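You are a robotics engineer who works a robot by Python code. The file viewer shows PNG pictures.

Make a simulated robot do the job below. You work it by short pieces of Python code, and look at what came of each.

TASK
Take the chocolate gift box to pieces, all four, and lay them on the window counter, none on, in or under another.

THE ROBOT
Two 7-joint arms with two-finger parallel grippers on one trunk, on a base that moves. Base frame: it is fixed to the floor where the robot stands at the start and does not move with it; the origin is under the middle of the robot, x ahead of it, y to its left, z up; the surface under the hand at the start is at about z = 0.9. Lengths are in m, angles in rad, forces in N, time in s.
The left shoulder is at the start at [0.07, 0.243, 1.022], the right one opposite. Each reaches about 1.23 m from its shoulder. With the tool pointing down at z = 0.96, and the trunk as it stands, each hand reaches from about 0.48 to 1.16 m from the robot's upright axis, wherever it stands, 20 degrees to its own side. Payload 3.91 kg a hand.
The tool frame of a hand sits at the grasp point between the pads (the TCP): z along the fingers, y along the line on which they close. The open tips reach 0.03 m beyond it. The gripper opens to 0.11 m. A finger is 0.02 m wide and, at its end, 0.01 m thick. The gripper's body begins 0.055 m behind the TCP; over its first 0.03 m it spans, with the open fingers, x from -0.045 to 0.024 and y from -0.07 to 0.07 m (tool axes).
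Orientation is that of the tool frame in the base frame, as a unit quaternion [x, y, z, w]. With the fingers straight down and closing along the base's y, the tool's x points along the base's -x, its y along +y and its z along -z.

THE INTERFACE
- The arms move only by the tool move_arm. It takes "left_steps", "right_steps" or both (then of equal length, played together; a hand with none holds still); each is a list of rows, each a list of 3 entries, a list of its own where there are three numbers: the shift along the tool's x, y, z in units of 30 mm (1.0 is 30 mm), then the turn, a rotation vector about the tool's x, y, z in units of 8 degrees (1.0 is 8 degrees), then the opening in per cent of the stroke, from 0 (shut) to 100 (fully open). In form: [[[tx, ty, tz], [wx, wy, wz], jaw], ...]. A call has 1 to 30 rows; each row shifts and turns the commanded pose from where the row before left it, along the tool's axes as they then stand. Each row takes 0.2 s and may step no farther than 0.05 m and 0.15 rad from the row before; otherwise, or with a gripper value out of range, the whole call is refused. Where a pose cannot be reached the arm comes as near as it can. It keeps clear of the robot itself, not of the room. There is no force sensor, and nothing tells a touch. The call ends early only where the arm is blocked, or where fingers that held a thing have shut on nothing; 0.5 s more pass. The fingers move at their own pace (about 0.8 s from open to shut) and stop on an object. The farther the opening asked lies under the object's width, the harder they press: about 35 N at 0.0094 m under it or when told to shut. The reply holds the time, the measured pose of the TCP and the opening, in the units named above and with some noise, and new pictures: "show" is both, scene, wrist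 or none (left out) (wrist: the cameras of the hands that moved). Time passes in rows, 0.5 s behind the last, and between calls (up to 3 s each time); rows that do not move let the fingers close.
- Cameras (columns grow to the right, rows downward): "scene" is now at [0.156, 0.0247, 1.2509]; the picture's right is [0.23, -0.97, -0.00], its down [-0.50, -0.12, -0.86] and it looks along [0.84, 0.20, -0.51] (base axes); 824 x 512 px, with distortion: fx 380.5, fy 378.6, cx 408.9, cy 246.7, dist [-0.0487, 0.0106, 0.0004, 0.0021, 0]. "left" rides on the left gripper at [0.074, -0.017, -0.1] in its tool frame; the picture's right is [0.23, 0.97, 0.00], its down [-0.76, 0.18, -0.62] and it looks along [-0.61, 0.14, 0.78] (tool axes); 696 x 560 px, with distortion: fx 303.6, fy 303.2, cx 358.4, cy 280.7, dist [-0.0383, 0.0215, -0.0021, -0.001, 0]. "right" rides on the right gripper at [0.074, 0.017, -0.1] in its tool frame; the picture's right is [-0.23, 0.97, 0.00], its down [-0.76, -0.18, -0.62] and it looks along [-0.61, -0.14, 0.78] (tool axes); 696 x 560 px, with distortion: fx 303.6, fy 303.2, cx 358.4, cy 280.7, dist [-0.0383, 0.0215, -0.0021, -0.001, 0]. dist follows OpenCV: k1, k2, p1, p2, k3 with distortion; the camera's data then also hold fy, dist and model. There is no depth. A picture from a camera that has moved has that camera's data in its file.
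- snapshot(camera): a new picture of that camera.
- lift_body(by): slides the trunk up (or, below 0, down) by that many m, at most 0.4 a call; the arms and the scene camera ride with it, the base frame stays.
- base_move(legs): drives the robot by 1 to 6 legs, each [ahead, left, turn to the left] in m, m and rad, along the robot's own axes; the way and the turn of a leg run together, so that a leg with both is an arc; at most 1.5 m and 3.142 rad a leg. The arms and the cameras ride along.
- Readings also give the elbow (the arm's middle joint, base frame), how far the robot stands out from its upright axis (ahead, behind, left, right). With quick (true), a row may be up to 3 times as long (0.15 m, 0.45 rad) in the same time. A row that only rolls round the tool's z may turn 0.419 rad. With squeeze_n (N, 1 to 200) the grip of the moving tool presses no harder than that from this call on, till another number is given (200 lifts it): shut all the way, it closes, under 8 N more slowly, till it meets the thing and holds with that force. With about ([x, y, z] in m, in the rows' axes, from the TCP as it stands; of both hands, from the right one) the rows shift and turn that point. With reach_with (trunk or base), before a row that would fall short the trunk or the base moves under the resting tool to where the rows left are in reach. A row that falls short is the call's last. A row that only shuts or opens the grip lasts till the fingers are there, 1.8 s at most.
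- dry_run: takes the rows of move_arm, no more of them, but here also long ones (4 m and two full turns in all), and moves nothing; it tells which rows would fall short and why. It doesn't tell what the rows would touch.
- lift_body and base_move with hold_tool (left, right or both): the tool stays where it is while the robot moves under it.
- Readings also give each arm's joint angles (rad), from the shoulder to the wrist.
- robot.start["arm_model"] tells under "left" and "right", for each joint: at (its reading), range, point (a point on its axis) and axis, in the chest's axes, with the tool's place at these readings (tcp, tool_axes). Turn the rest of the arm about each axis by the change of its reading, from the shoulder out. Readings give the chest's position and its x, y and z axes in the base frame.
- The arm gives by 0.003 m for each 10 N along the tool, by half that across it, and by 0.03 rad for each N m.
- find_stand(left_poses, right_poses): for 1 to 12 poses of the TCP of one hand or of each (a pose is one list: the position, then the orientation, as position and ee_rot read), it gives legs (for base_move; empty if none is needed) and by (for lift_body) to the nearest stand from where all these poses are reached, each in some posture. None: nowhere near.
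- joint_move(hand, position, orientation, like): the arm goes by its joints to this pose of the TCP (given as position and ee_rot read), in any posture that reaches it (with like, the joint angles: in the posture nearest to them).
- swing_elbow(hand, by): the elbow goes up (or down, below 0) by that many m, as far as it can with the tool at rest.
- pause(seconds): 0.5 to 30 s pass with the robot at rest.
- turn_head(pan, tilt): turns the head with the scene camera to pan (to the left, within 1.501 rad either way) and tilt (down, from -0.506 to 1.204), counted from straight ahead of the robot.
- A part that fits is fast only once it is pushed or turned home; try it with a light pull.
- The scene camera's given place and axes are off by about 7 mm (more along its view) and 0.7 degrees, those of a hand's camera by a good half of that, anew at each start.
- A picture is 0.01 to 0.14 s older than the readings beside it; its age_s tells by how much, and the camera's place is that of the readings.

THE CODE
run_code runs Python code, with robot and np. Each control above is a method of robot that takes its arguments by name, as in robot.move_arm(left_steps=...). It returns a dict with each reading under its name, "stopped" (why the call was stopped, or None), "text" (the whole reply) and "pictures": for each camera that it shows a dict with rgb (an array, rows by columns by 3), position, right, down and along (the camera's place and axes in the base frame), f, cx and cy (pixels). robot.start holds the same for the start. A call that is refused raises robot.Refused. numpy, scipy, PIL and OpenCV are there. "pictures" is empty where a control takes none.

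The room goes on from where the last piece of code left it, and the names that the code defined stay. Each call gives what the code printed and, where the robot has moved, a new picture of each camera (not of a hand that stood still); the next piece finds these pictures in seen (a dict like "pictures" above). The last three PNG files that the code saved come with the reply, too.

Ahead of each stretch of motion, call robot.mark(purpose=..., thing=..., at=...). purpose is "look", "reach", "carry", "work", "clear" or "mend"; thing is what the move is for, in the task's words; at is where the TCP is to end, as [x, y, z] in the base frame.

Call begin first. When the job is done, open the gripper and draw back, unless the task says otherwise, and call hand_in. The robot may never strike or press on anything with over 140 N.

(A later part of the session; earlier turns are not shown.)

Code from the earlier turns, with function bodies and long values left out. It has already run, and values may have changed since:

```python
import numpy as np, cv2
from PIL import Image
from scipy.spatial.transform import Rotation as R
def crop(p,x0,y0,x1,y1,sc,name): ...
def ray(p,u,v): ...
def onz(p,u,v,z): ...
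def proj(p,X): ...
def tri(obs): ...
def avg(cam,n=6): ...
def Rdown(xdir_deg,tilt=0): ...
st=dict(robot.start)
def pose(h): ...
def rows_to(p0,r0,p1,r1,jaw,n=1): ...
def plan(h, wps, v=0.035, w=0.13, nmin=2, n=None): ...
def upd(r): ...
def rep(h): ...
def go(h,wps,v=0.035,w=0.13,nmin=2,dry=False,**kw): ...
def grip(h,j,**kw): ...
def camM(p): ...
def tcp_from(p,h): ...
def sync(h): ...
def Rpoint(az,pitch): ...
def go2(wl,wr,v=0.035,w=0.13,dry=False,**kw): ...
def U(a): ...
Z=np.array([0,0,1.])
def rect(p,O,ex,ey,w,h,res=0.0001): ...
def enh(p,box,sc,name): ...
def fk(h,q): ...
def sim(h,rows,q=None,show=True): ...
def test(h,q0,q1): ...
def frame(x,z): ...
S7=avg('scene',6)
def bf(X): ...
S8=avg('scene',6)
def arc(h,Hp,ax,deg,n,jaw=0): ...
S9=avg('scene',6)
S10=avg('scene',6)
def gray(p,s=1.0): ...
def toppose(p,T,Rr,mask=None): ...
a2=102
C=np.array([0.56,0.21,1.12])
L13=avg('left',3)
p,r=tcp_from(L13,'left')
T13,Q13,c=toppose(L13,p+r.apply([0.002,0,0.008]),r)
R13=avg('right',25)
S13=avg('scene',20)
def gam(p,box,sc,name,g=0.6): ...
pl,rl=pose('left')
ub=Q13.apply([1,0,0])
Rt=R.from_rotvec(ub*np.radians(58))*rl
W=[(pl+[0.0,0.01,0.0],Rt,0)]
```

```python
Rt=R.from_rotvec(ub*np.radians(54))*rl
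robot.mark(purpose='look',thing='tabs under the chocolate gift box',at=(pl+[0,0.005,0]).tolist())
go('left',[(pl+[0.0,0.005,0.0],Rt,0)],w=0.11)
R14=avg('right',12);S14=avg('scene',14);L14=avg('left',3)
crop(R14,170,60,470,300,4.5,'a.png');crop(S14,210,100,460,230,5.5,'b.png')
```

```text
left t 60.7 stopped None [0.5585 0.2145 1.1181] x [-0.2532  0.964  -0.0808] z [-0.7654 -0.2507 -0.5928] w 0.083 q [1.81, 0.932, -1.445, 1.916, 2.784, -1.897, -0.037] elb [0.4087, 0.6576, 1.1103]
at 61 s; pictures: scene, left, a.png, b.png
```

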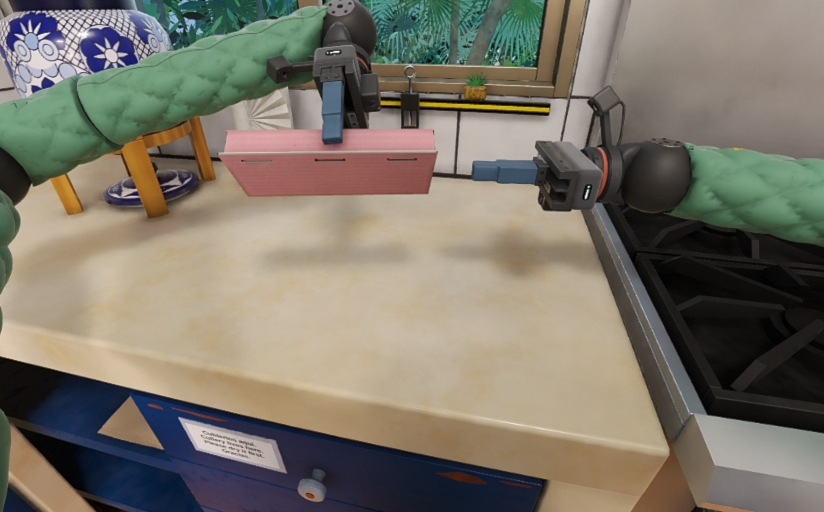

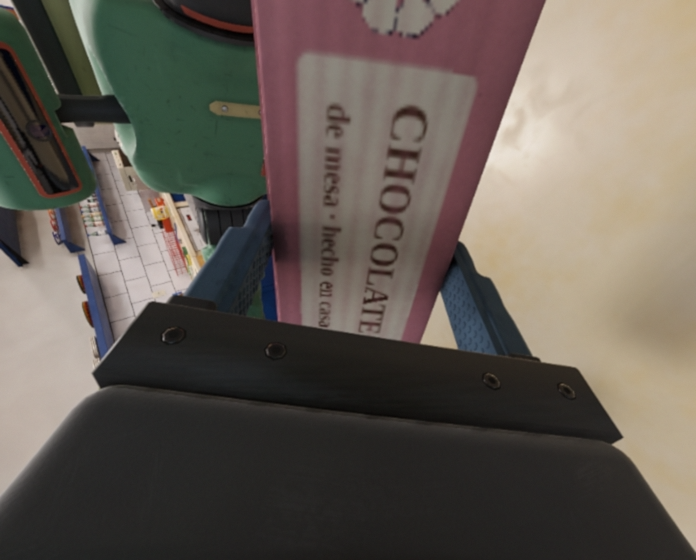

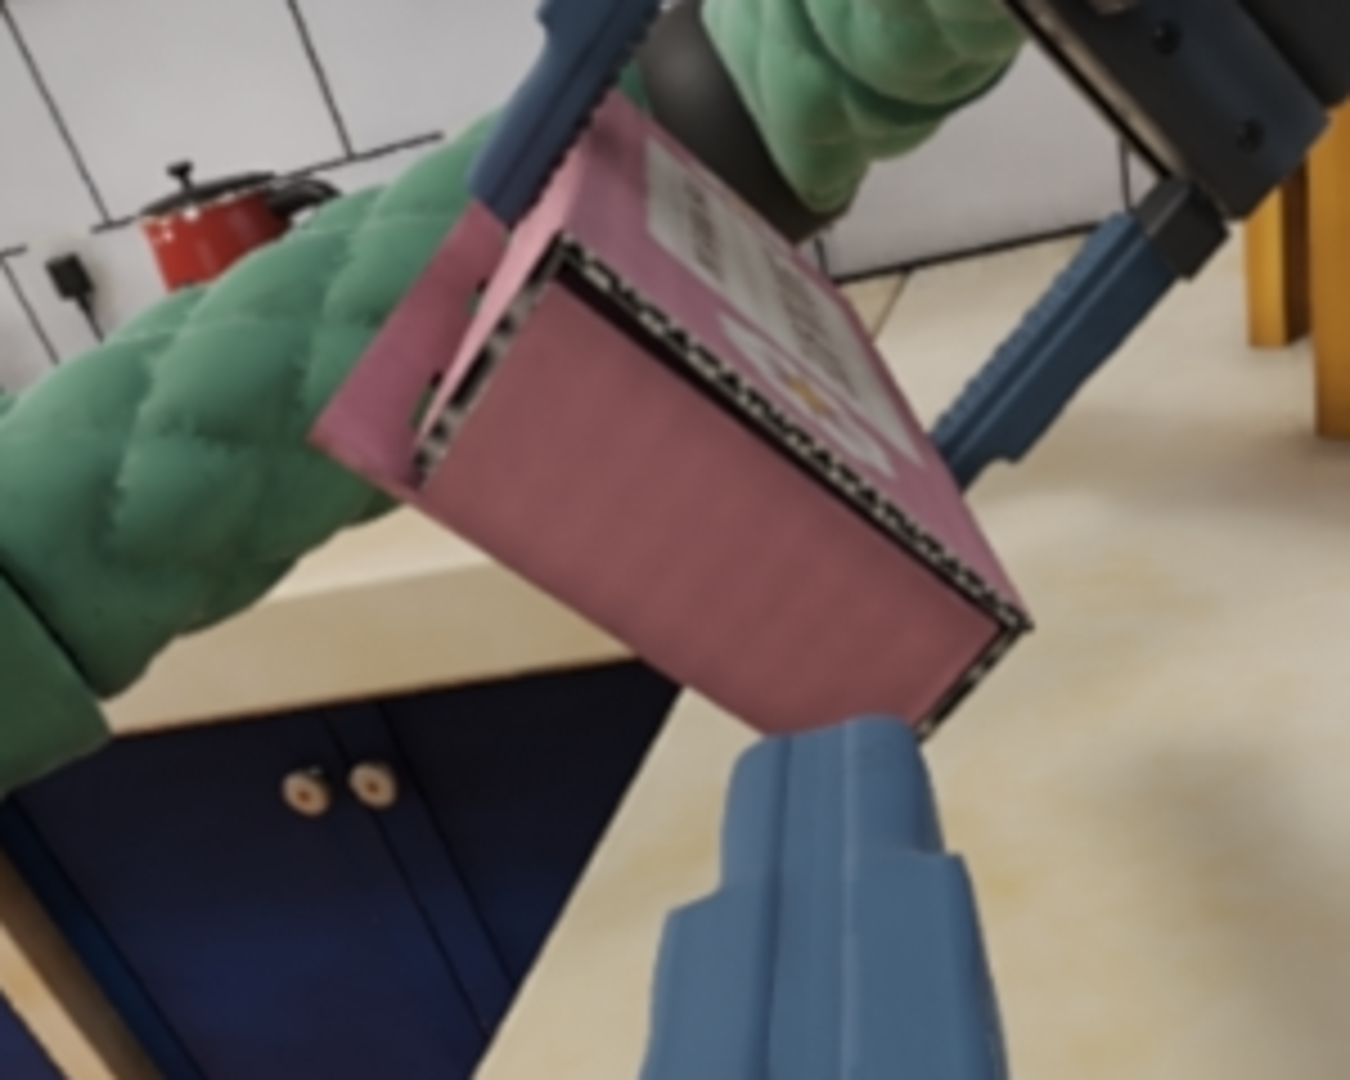

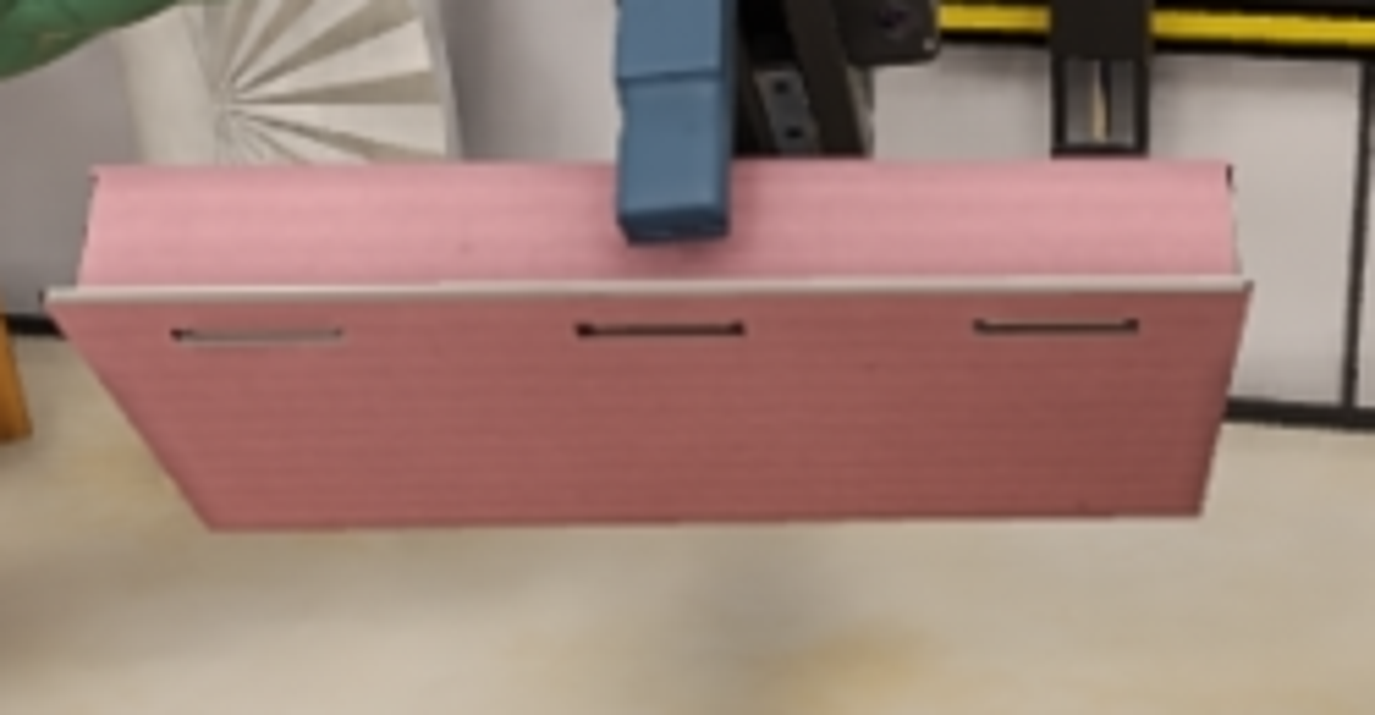

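```python
p13,r13=tcp_from(L13,'left');tin=r13.inv().apply(T13-p13);qin=r13.inv()*Q13
out=[]
for Rp,L in ((R13,L13),(R14,L14)):
    p,r=tcp_from(L,'left');T=p+r.apply(tin);Q=r*qin;ux,uy,uz=Q.as_matrix().T
    im=rect(Rp,T-0.110*ux-0.062*uy-0.012*uz,uy,uz,0.115,0.06,0.0001)
    im=((im/230.).clip(0,1)**0.65*255).astype(np.uint8);out.append(im)
Image.fromarray(np.vstack(out)).save('a.png')
Image.fromarray(rect(S14,T+0.125*ux-0.06*uy+0.0385*uz,-ux,uy,0.25,0.11,0.00018)).save('b.png')
gam(R14,(230,85,320,185),11,'c.png',0.7)
```

```text
at 61 s; pictures: a.png, b.png, c.png
```

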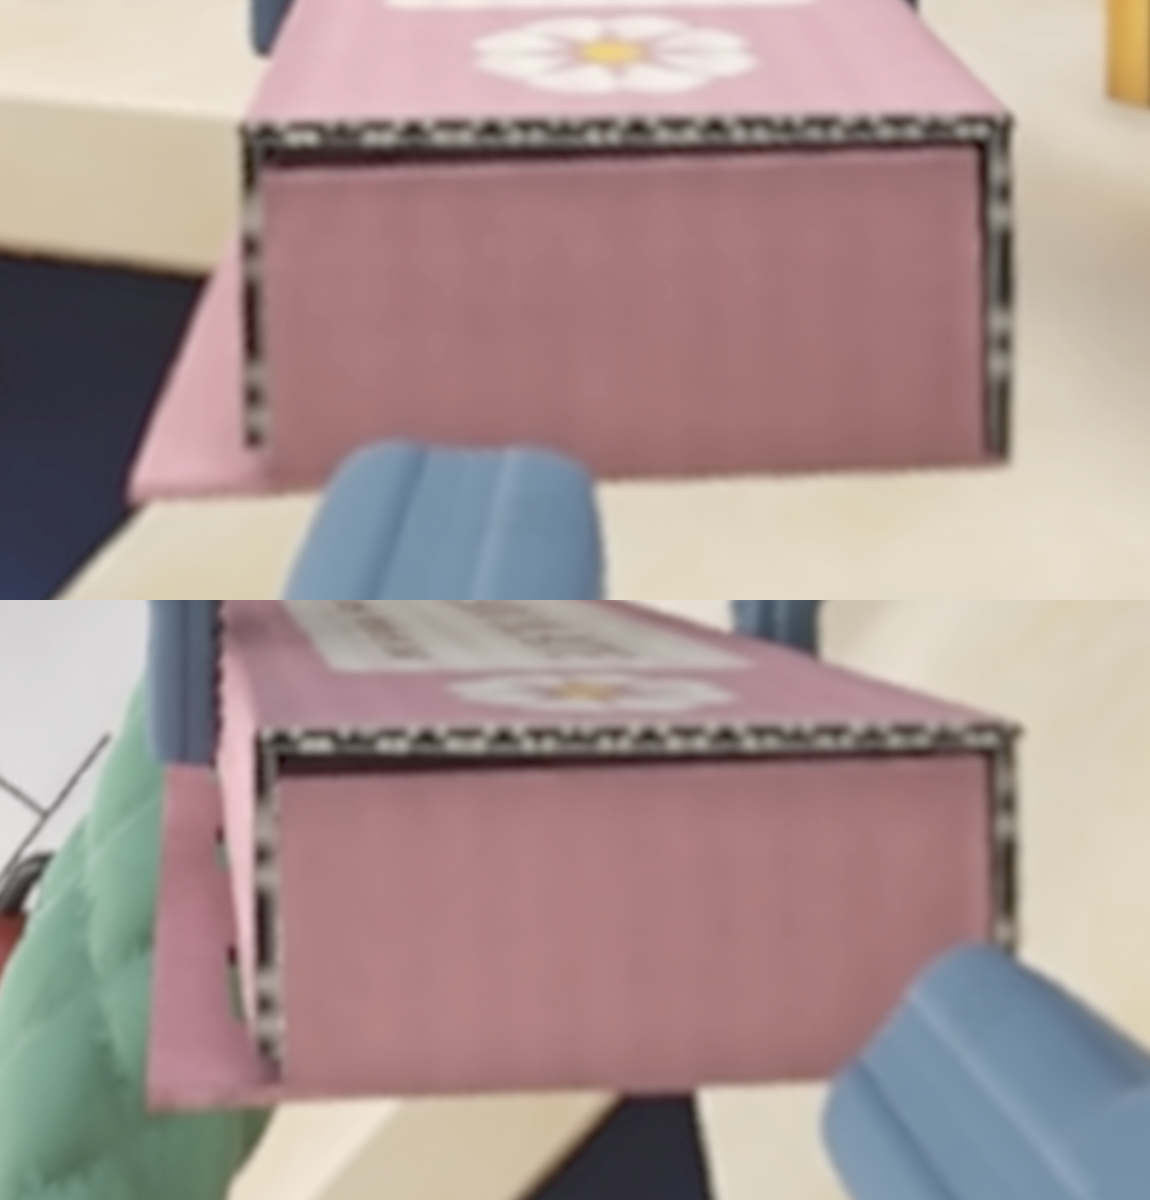

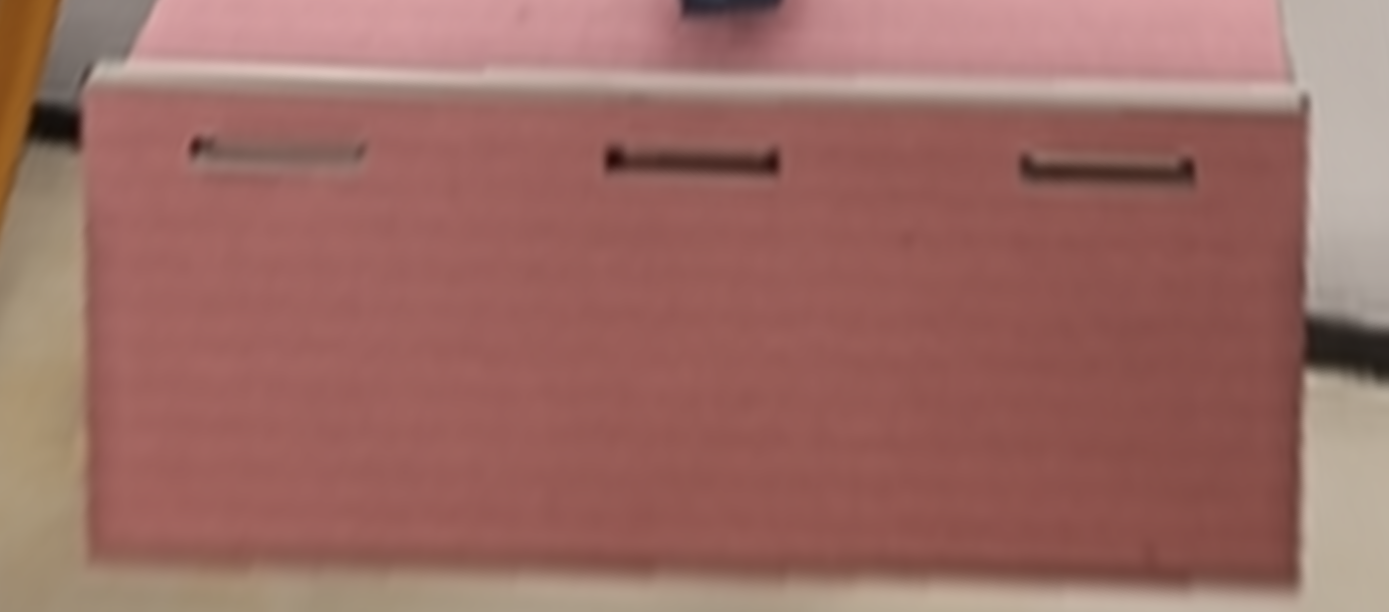

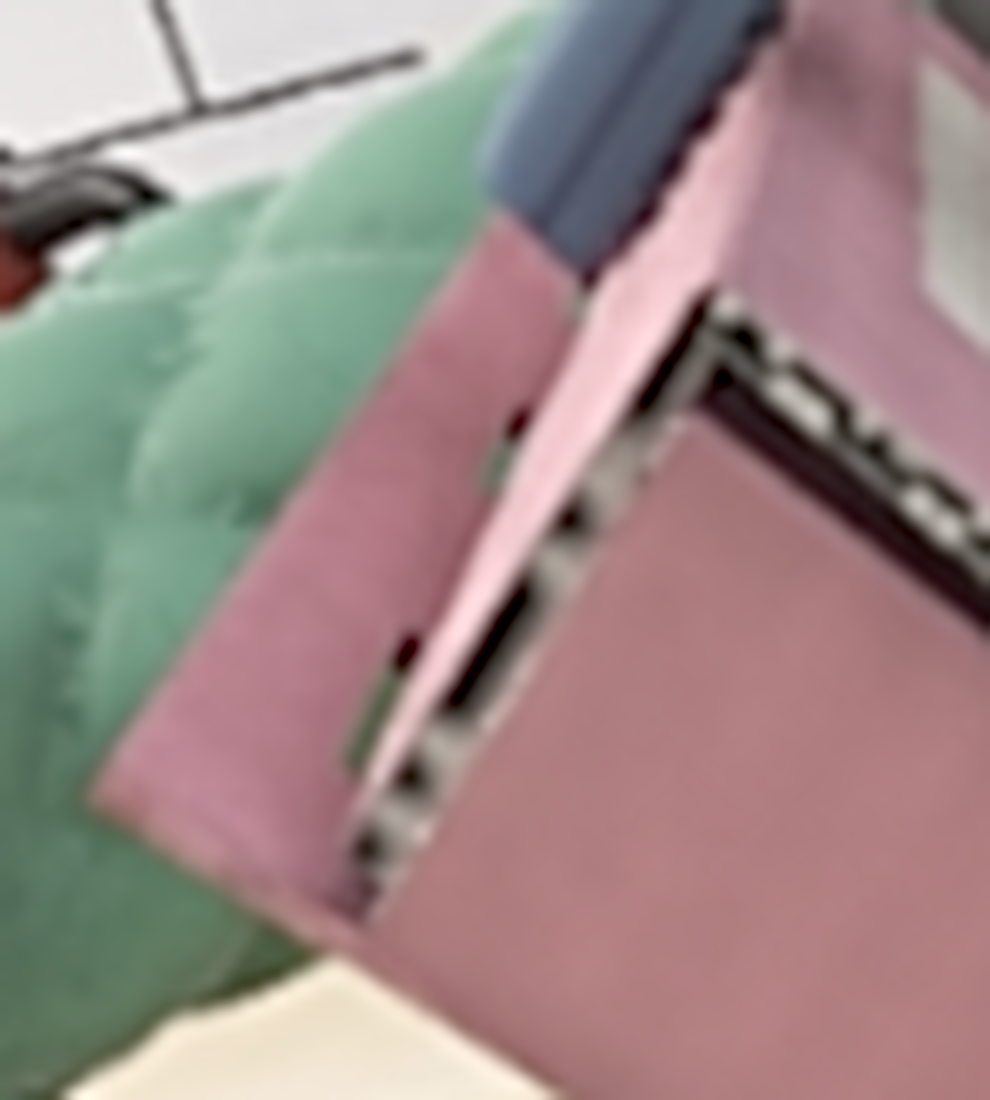

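```python
sync('left');sync('right');pr,rr=pose('right');zd=rr.apply([0,0,1])
Qd=Rdown(101.8);Ec=pr+0.055*zd;Td=Ec+0.110*U(101.8)+0.0185*Z
rl2=Qd*qin.inv();pl2=Td-rl2.apply(tin)
robot.mark(purpose='carry',thing='chocolate gift box',at=pl2.tolist())
go('left',[(pl2,rl2,0)],w=0.11)
R15=avg('right',6);L15=avg('left',3);S15=avg('scene',6)
crop(R15,230,110,490,290,5,'a.png')
sync('left');pl,rl=pose('left');T=pl+rl.apply(tin);Q=rl*qin
print('end centre in right tool',rr.inv().apply(T+Q.apply([-0.110,0,0.0185])-pr))
```

```text
left t 63.0 stopped None [0.5673 0.1969 1.1152] x [-0.099   0.995  -0.0093] z [-0.0122 -0.0105 -0.9999] w 0.083 q [1.941, 0.915, -1.375, 2.133, 2.044, -1.838, -0.164] elb [0.4013, 0.6522, 1.1584]
end centre in right tool [-0.0008  0.0008  0.0578]
at 63 s; pictures: scene, left, a.png
```

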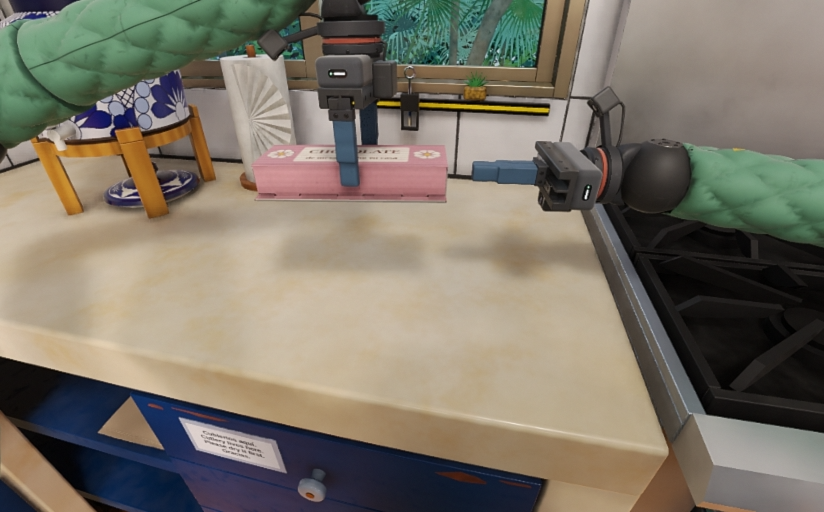

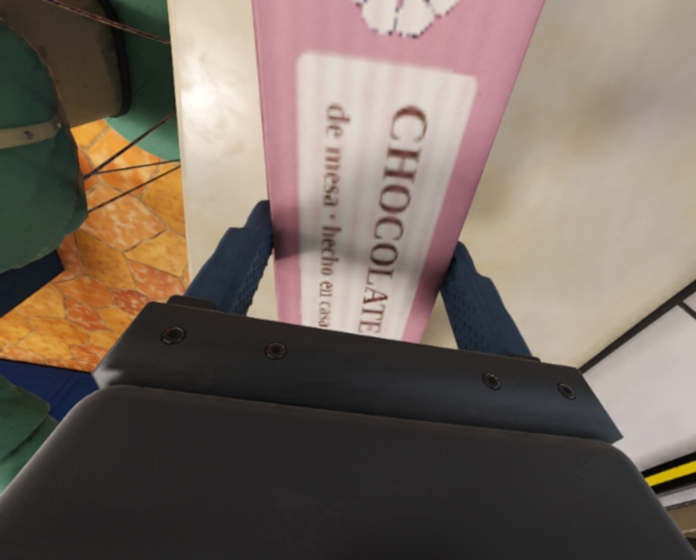

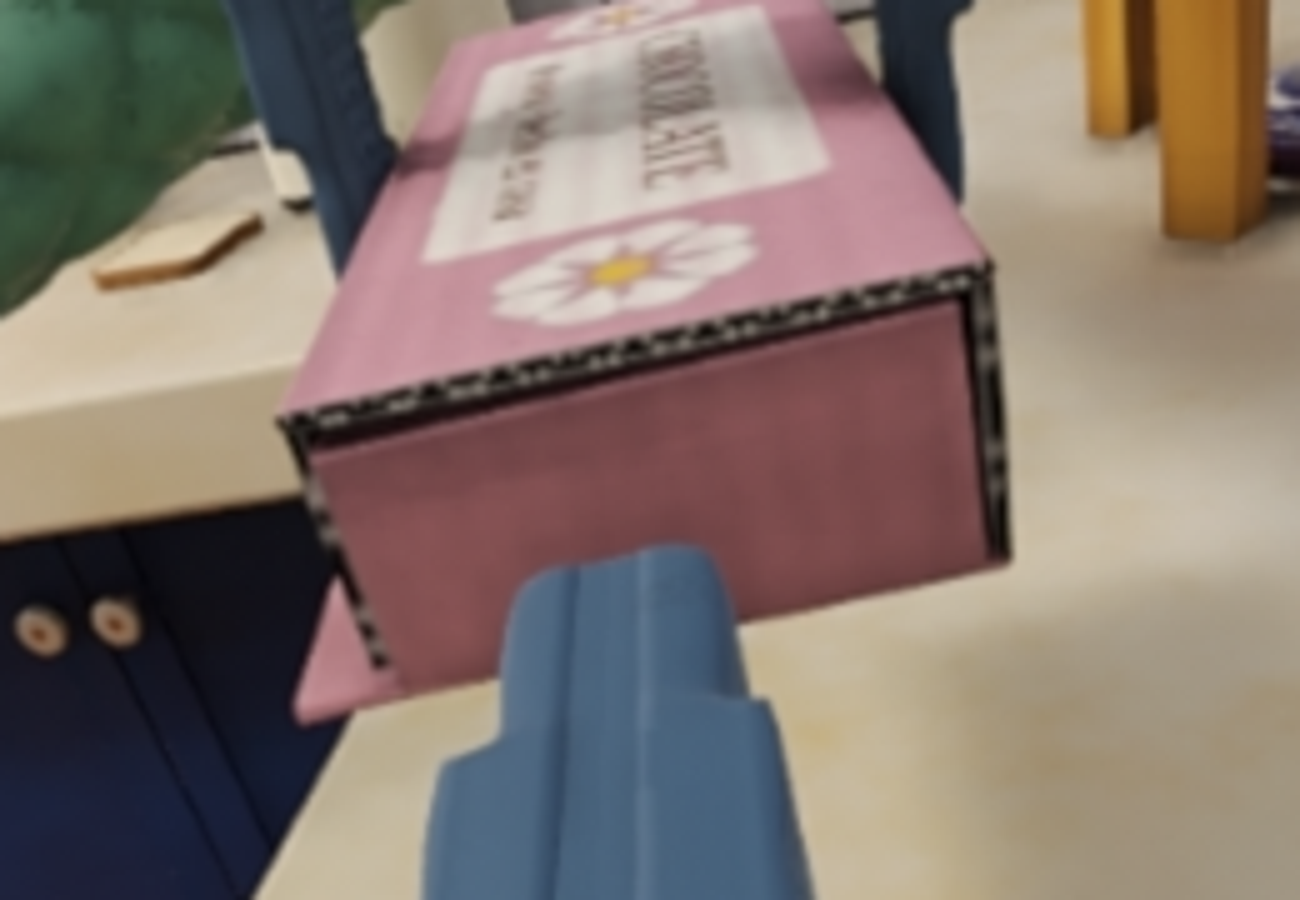

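```python
robot.mark(purpose='work',thing='end wall of the chocolate gift box',at=(pr+0.034*zd).tolist())
go('right',[(pr+0.034*zd,rr,0)],v=0.01)
R16=avg('right',8);L16=avg('left',3);S16=avg('scene',8)
crop(R16,230,110,490,290,5,'a.png');crop(S16,240,120,490,230,5.5,'b.png')
p,r=tcp_from(L16,'left');T16,Q16,c=toppose(L16,p+r.apply(tin),r*qin);print('in tool',r.inv().apply(T16-p),np.degrees((r.inv()*Q16).as_rotvec()),c,p-pl)
print((tcp_from(R16,'right')[0]-pr)@zd)
```

```text
right t 64.5 stopped None [0.5927 0.0653 1.0899] x [-0.0063 -0.0077  1.    ] z [-0.202   0.9794  0.0063] w 0.0 q [1.758, 0.785, -1.635, 2.133, 0.19, 0.435, -1.632] elb [0.4722, -0.5994, 1.0969]
in tool [ 0.0028 -0.0006  0.0087] [-0.3298  0.2042 -6.1842] 0.003160633031183953 [ 0.0014 -0.0007 -0.    ]
0.030752883018105814
at 64 s; pictures: scene, right, a.png, b.png
```

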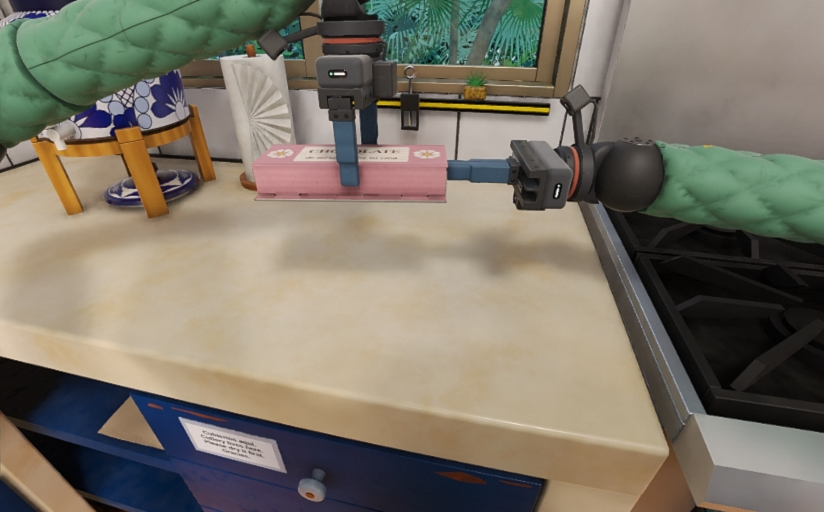

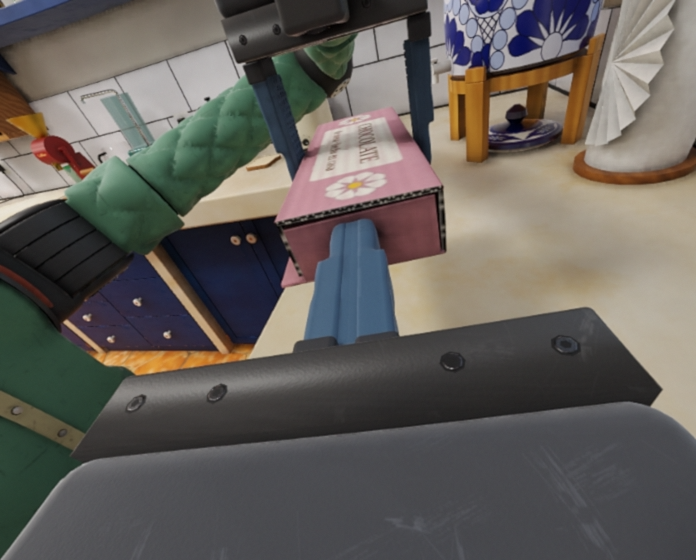

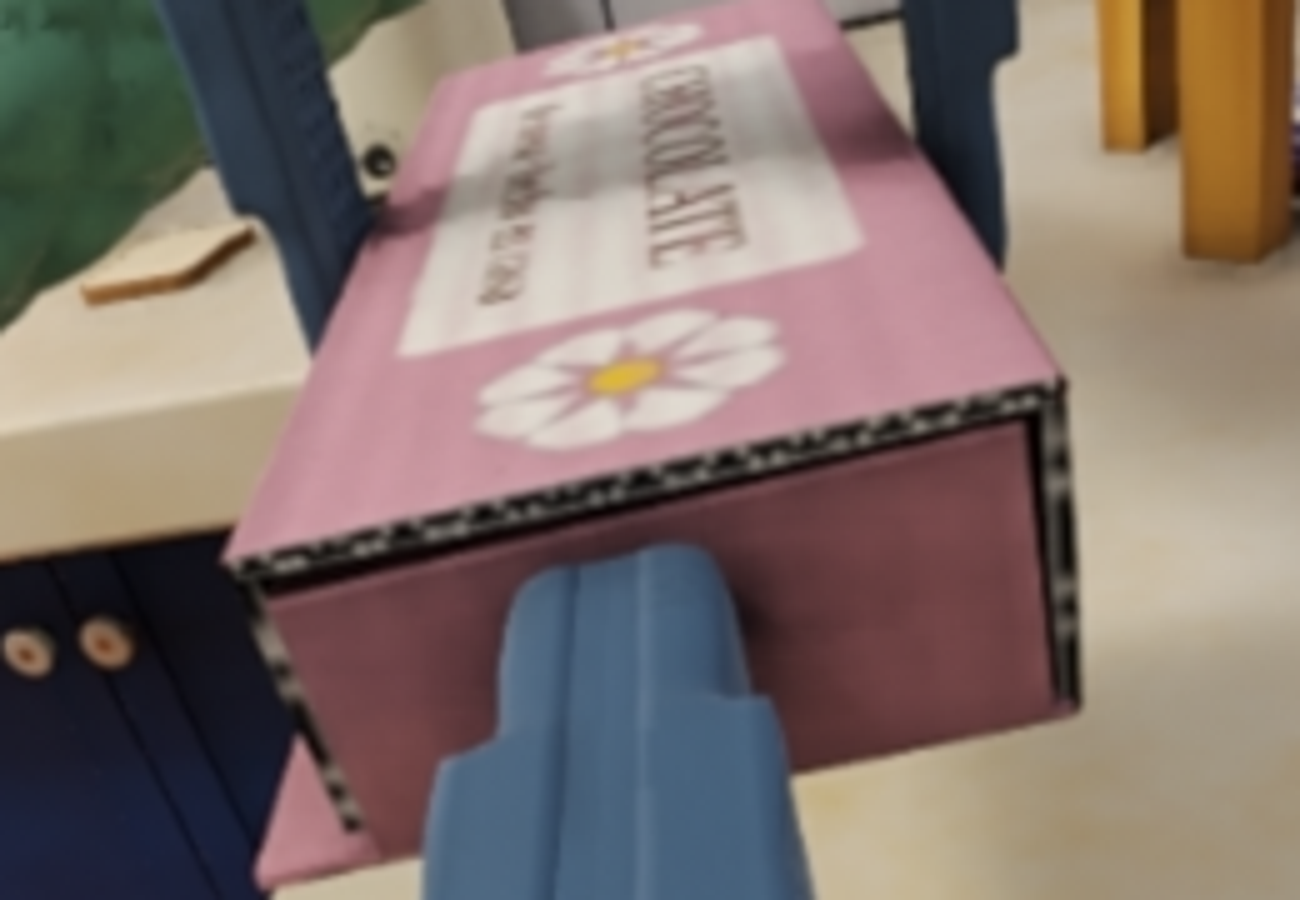

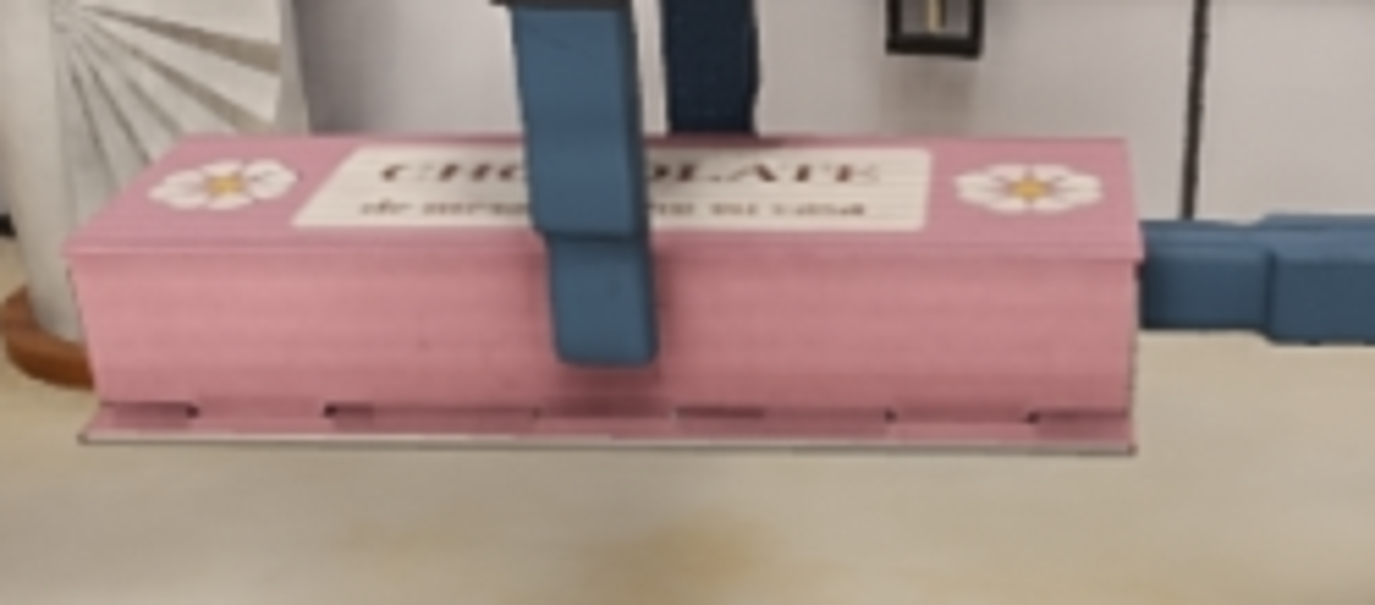

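```python
robot.mark(purpose='work',thing='end wall of the chocolate gift box',at=(pr+0.040*zd).tolist())
upd(robot.move_arm(right_steps=[[[0,0,0.1],[0,0,0],0]]*2));rep('right');rep('left')
R17=avg('right',8);L17=avg('left',3);S17=avg('scene',8)
gam(R17,(260,160,470,300),6,'a.png',0.7);crop(S17,240,120,490,230,5.5,'b.png')
p,r=tcp_from(L17,'left');T16,Q16,c=toppose(L17,p+r.apply(tin),r*qin);print('in tool',r.inv().apply(T16-p),np.degrees((r.inv()*Q16).as_rotvec()),c,p-pl)
print((tcp_from(R17,'right')[0]-pr)@zd)
```

```text
right t 65.3 stopped None [0.5909 0.0715 1.0888] x [-0.0082 -0.0079  0.9999] z [-0.204  0.979  0.006] w 0.0 q [1.758, 0.775, -1.634, 2.131, 0.187, 0.426, -1.628] elb [0.4749, -0.5944, 1.095]
left t 65.3 stopped None [0.5664 0.1982 1.1164] x [-0.1017  0.9948 -0.004 ] z [-0.004  -0.0045 -1.    ] w 0.083 q [1.944, 0.915, -1.375, 2.135, 2.039, -1.843, -0.159] elb [0.4013, 0.6522, 1.1584]
in tool [ 0.003  -0.0006  0.0087] [-0.2855  0.3813 -5.9306] 0.00320671878667459 [-0.0001 -0.0003 -0.0004]
0.03881589663835066
at 65 s; pictures: scene, right, a.png, b.png
```

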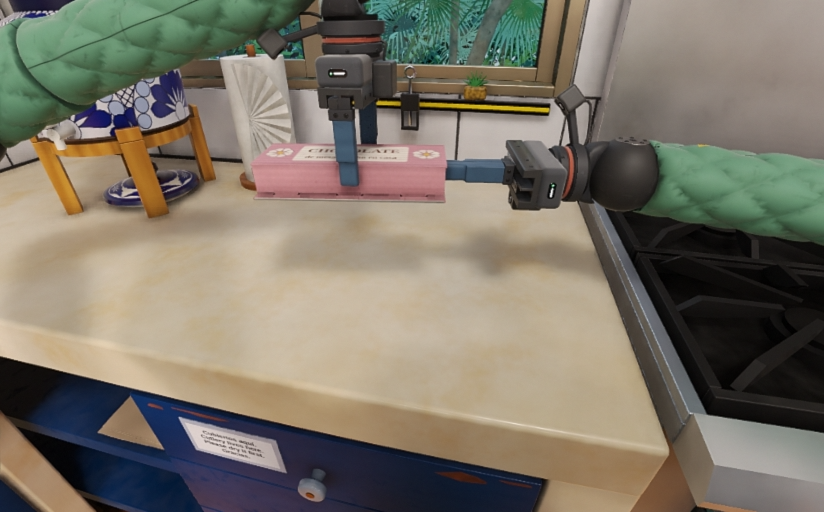

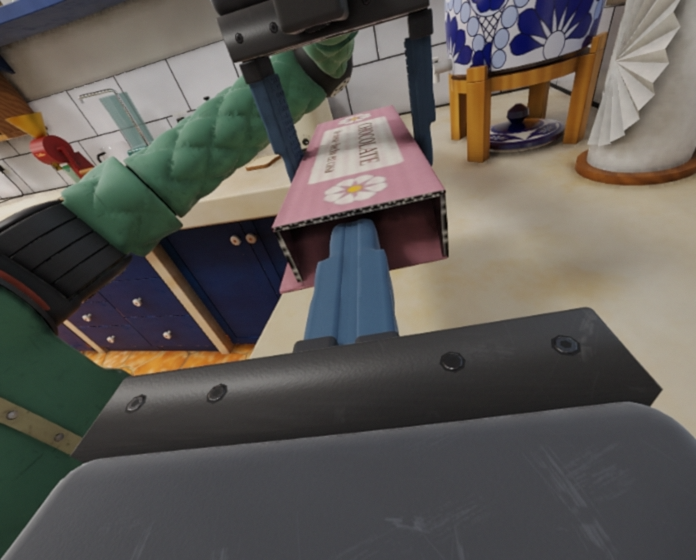

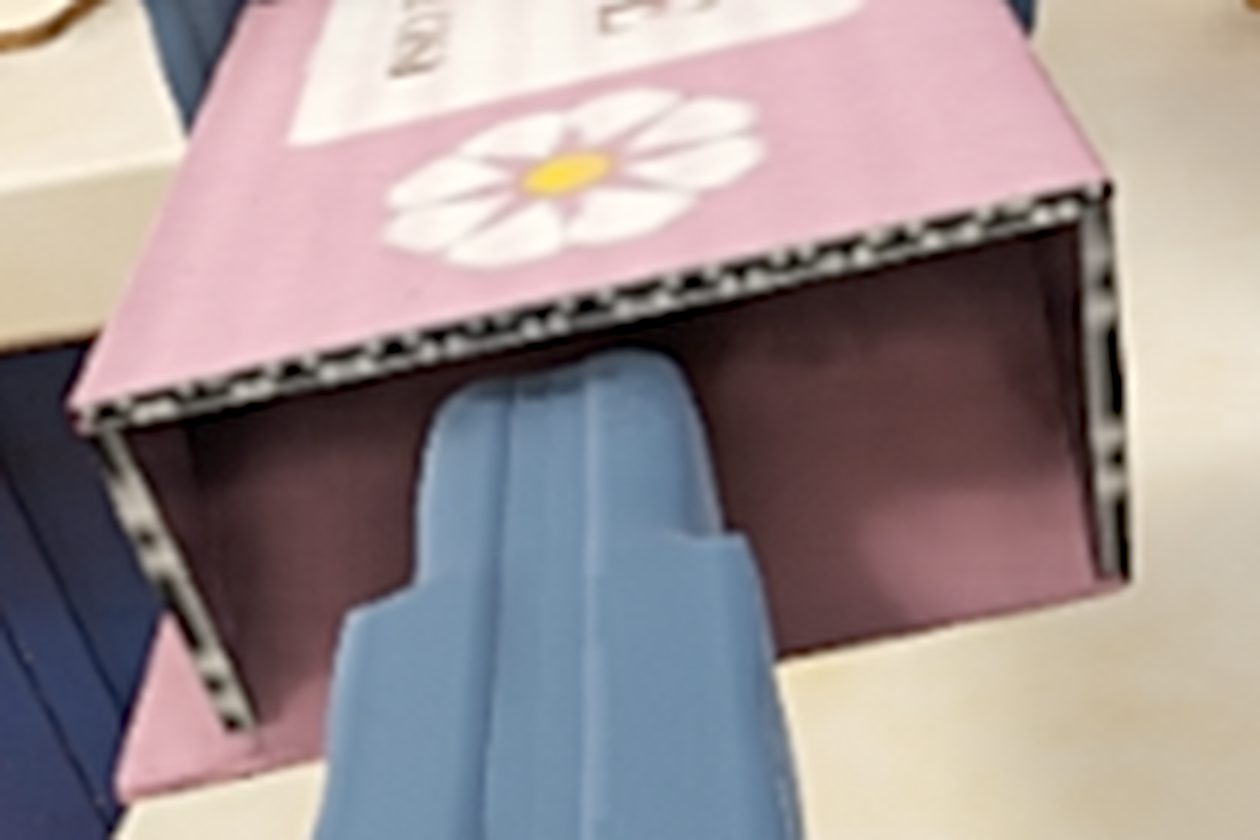

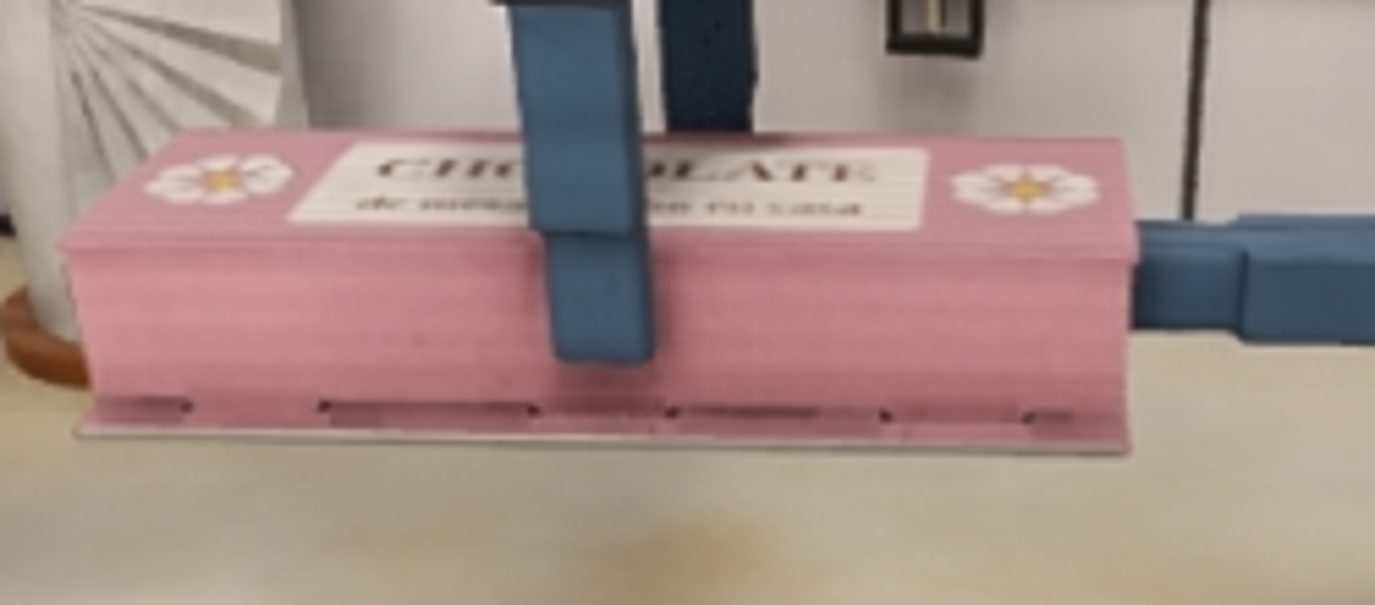

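```python
robot.mark(purpose='clear',thing='end wall of the chocolate gift box',at=(pr+0.016*zd).tolist())
upd(robot.move_arm(right_steps=[[[0,0,-0.4],[0,0,0],0]]*2));rep('right')
R18=avg('right',8)
gam(R18,(260,150,470,290),6,'a.png',0.7)
def shift(a,b,box):
    A=cv2.cvtColor(a['rgb'].astype(np.float32),cv2.COLOR_RGB2GRAY);B=cv2.cvtColor(b['rgb'].astype(np.float32),cv2.COLOR_RGB2GRAY)
    W=np.array([[1,0,box[0]],[0,1,box[1]]],np.float32)
    cv2.findTransformECC(A[box[1]:box[3],box[0]:box[2]],B,W,cv2.MOTION_TRANSLATION,(3,100,1e-6),None,1);return W[:,2]-box[:2]
for nm,a,b in (('7-8',S7,S8),('8-9',S8,S9),('9-10',S9,S10)):
    print(nm,'bg',shift(a,b,(170,410,340,505)),'far',shift(a,b,(430,60,560,130)),'rhand',shift(a,b,(440,255,520,300)) if nm!='7-8' else '','lend',shift(a,b,(298,295,340,318)),'ltop',shift(a,b,(305,255,345,280)))
```

```text
right t 66.2 stopped None [0.5945 0.0504 1.0897] x [-0.0069 -0.0108  0.9999] z [-0.2029  0.9792  0.0091] w 0.0 q [1.756, 0.813, -1.635, 2.131, 0.175, 0.463, -1.618] elb [0.4635, -0.6088, 1.0931]
7-8 bg [-0.2694 -0.564 ] far [ 0.003  -0.4727] rhand  lend [ 0.0939 -0.6133] ltop [ 0.0583 -0.6378]
8-9 bg [0.3595 0.4447] far [-0.056   0.7001] rhand [ 0.3833 -0.6619] lend [ 2.0858 -2.6707] ltop [ 2.7209 -2.8746]
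9-10 bg [-0.1823  0.1861] far [ 0.0674 -0.0954] rhand [0.0338 1.2122] lend [0.2073 0.5414] ltop [-0.1248  0.7887]
at 66 s; pictures: scene, right, a.png
```

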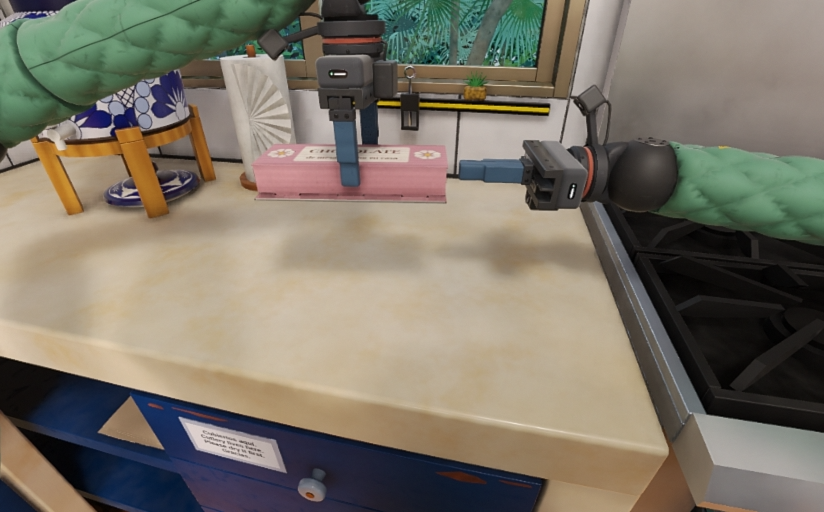

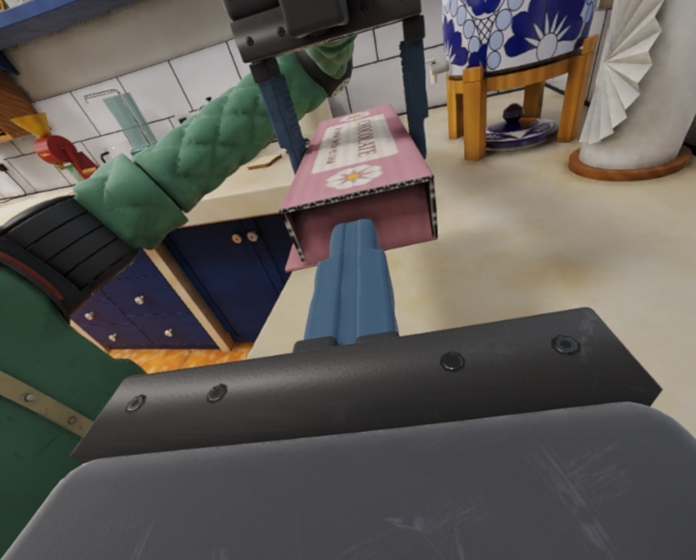

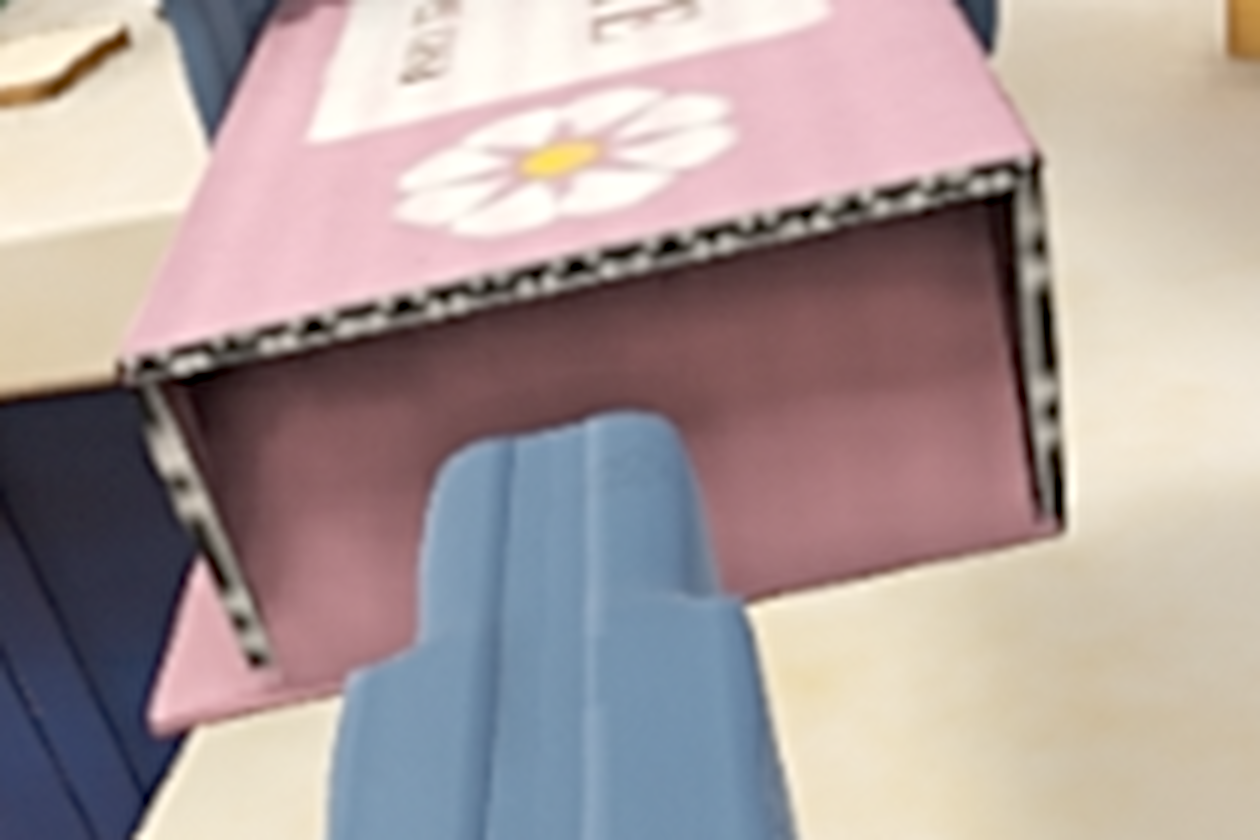

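```python
sync('left');sync('right');pr,rr=pose('right')
az=101;u=U(az);f=U(az+90)
Td=np.array([0.575,0.265,0.9362]);Qd=Rdown(az)
rl2=Qd*qin.inv();pl2=Td-rl2.apply(tin);print(pl2)
RH=Rpoint(az,20);zh=RH.apply([0,0,1]);xh=RH.apply([1,0,0])
def hookTCP(s,fo,z,Tc): # upper tip corner at depth s inside the end, fo ahead of the middle, height z
    return np.array([Tc[0],Tc[1],z])+(-0.110+s)*u+fo*f-0.03*zh-0.01*xh
preR=hookTCP(-0.02,0.016,0.934,Td);print(preR)
def swing_sim(h,q,by):
    q=np.array(q,float);p,r,pts,_=fk(h,q);z1=pts[3][2]+by
    for i in range(200):
        pp,rr_,pts,axs=fk(h,q);J=np.vstack([np.cross(axs,pp-pts).T,axs.T]);Je=np.cross(axs,pts[3]-pts)[:,2]*np.array([1,1,1,0,0,0,0])
        e=np.r_[p-pp,(r*rr_.inv()).as_rotvec(),np.clip(z1-pts[3][2],-.005,.005)];q+=np.linalg.solve(np.vstack([J,Je]),e)
    return q
sim('right',plan('right',[(preR,RH,0)]))
q=swing_sim('right',st['right_joint angles'],0.12);print(q);sim('right',plan('right',[(preR,RH,0)]),q)
go2([(pl2+0.02*Z,rl2,0),(pl2,rl2,0)],[(preR+0.02*Z,RH,0),(preR,RH,0)],dry=True)
ph=np.radians(28);ztl=-Z*np.cos(ph)-u*np.sin(ph);RPL=frame(f,ztl);offl=0.03*ztl+0.009*(u*np.cos(ph)-Z*np.sin(ph))
cl=np.array([Td[0],Td[1],0.902])+0.0528*f-0.055*u
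q=sim('left',plan('left',[(pl2,rl2,0),(cl-offl,RPL,0)]))
```

```text
[0.5758 0.2623 0.9446]
[0.5901 0.1033 0.9349]
right pred q [ 1.9083  0.6356 -1.9904  2.1257 -0.0276  0.328  -1.5425] elbow [ 0.5052 -0.5374  1.1574] min z 1.0982577433996883
[ 2.0837  0.7512 -2.0216  2.131   0.7097  0.5762 -2.0901]
right pred q [ 2.0978  0.5427 -2.214   2.1257  0.5815  0.3837 -2.0905] elbow [ 0.4952 -0.4976  1.2423] min z 1.2155471830114037
7 every row is in reach
left pred q [ 1.7069  1.2304 -1.5074  2.403   1.835  -1.184   1.3567] elbow [0.2835 0.7389 1.054 ] min z 1.0532369890794004
at 66 s; pictures: scene
```

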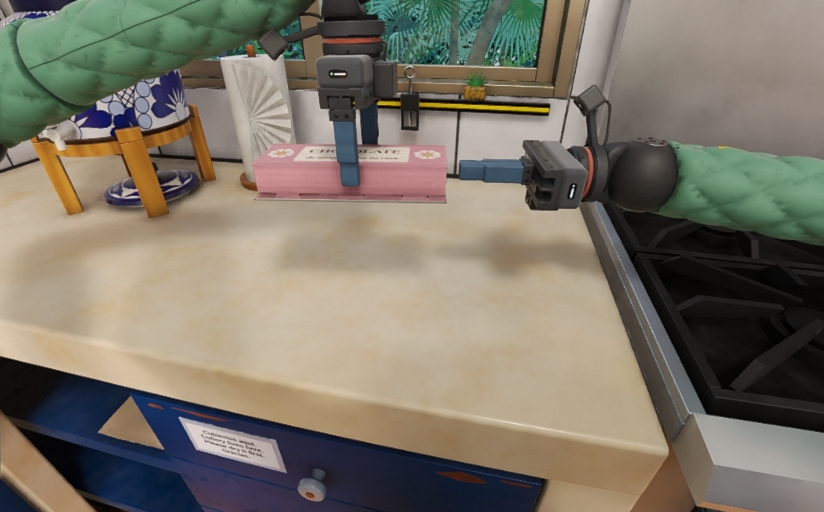

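```python
pl2[2]=0.9455
robot.mark(purpose='carry',thing='chocolate gift box',at=pl2.tolist())
go2([(pl2+0.02*Z,rl2,0),(pl2,rl2,0)],[(preR+0.03*Z-0.005*u,RH,0),(preR+0.01*Z,RH,0)],v=0.022)
L19=avg('left',3);R19=avg('right',6);S19=avg('scene',4)
p,r=tcp_from(L19,'left');T19,Q19,c=toppose(L19,p+r.apply(tin),r*qin);print(T19,Q19.as_matrix().T,c)
gam(R19,(230,120,490,300),5,'a.png',0.8);crop(S19,200,200,520,330,4,'b.png')
```

```text
left t 68.8 stopped None [0.5743 0.2628 0.946 ] x [-0.0834  0.9965 -0.0012] z [-0.0042 -0.0016 -1.    ] w 0.0826 q [1.749, 1.098, -1.499, 2.264, 1.778, -1.693, -0.305] elb [0.3457, 0.7053, 1.0735]
right t 68.8 stopped None [0.5912 0.1026 0.9447] x [-0.068   0.3377  0.9388] z [-0.178   0.9218 -0.3445] w 0.0 q [1.922, 0.639, -1.984, 2.126, -0.037, 0.339, -1.52] elb [0.5031, -0.5397, 1.1606]
[0.5732 0.2658 0.9378] [[-0.1831  0.9831 -0.005 ]
 [ 0.9831  0.1831 -0.0019]
 [-0.001  -0.0052 -1.    ]] 0.002731647866088813
at 69 s; pictures: scene, right, left, a.png, b.png
```

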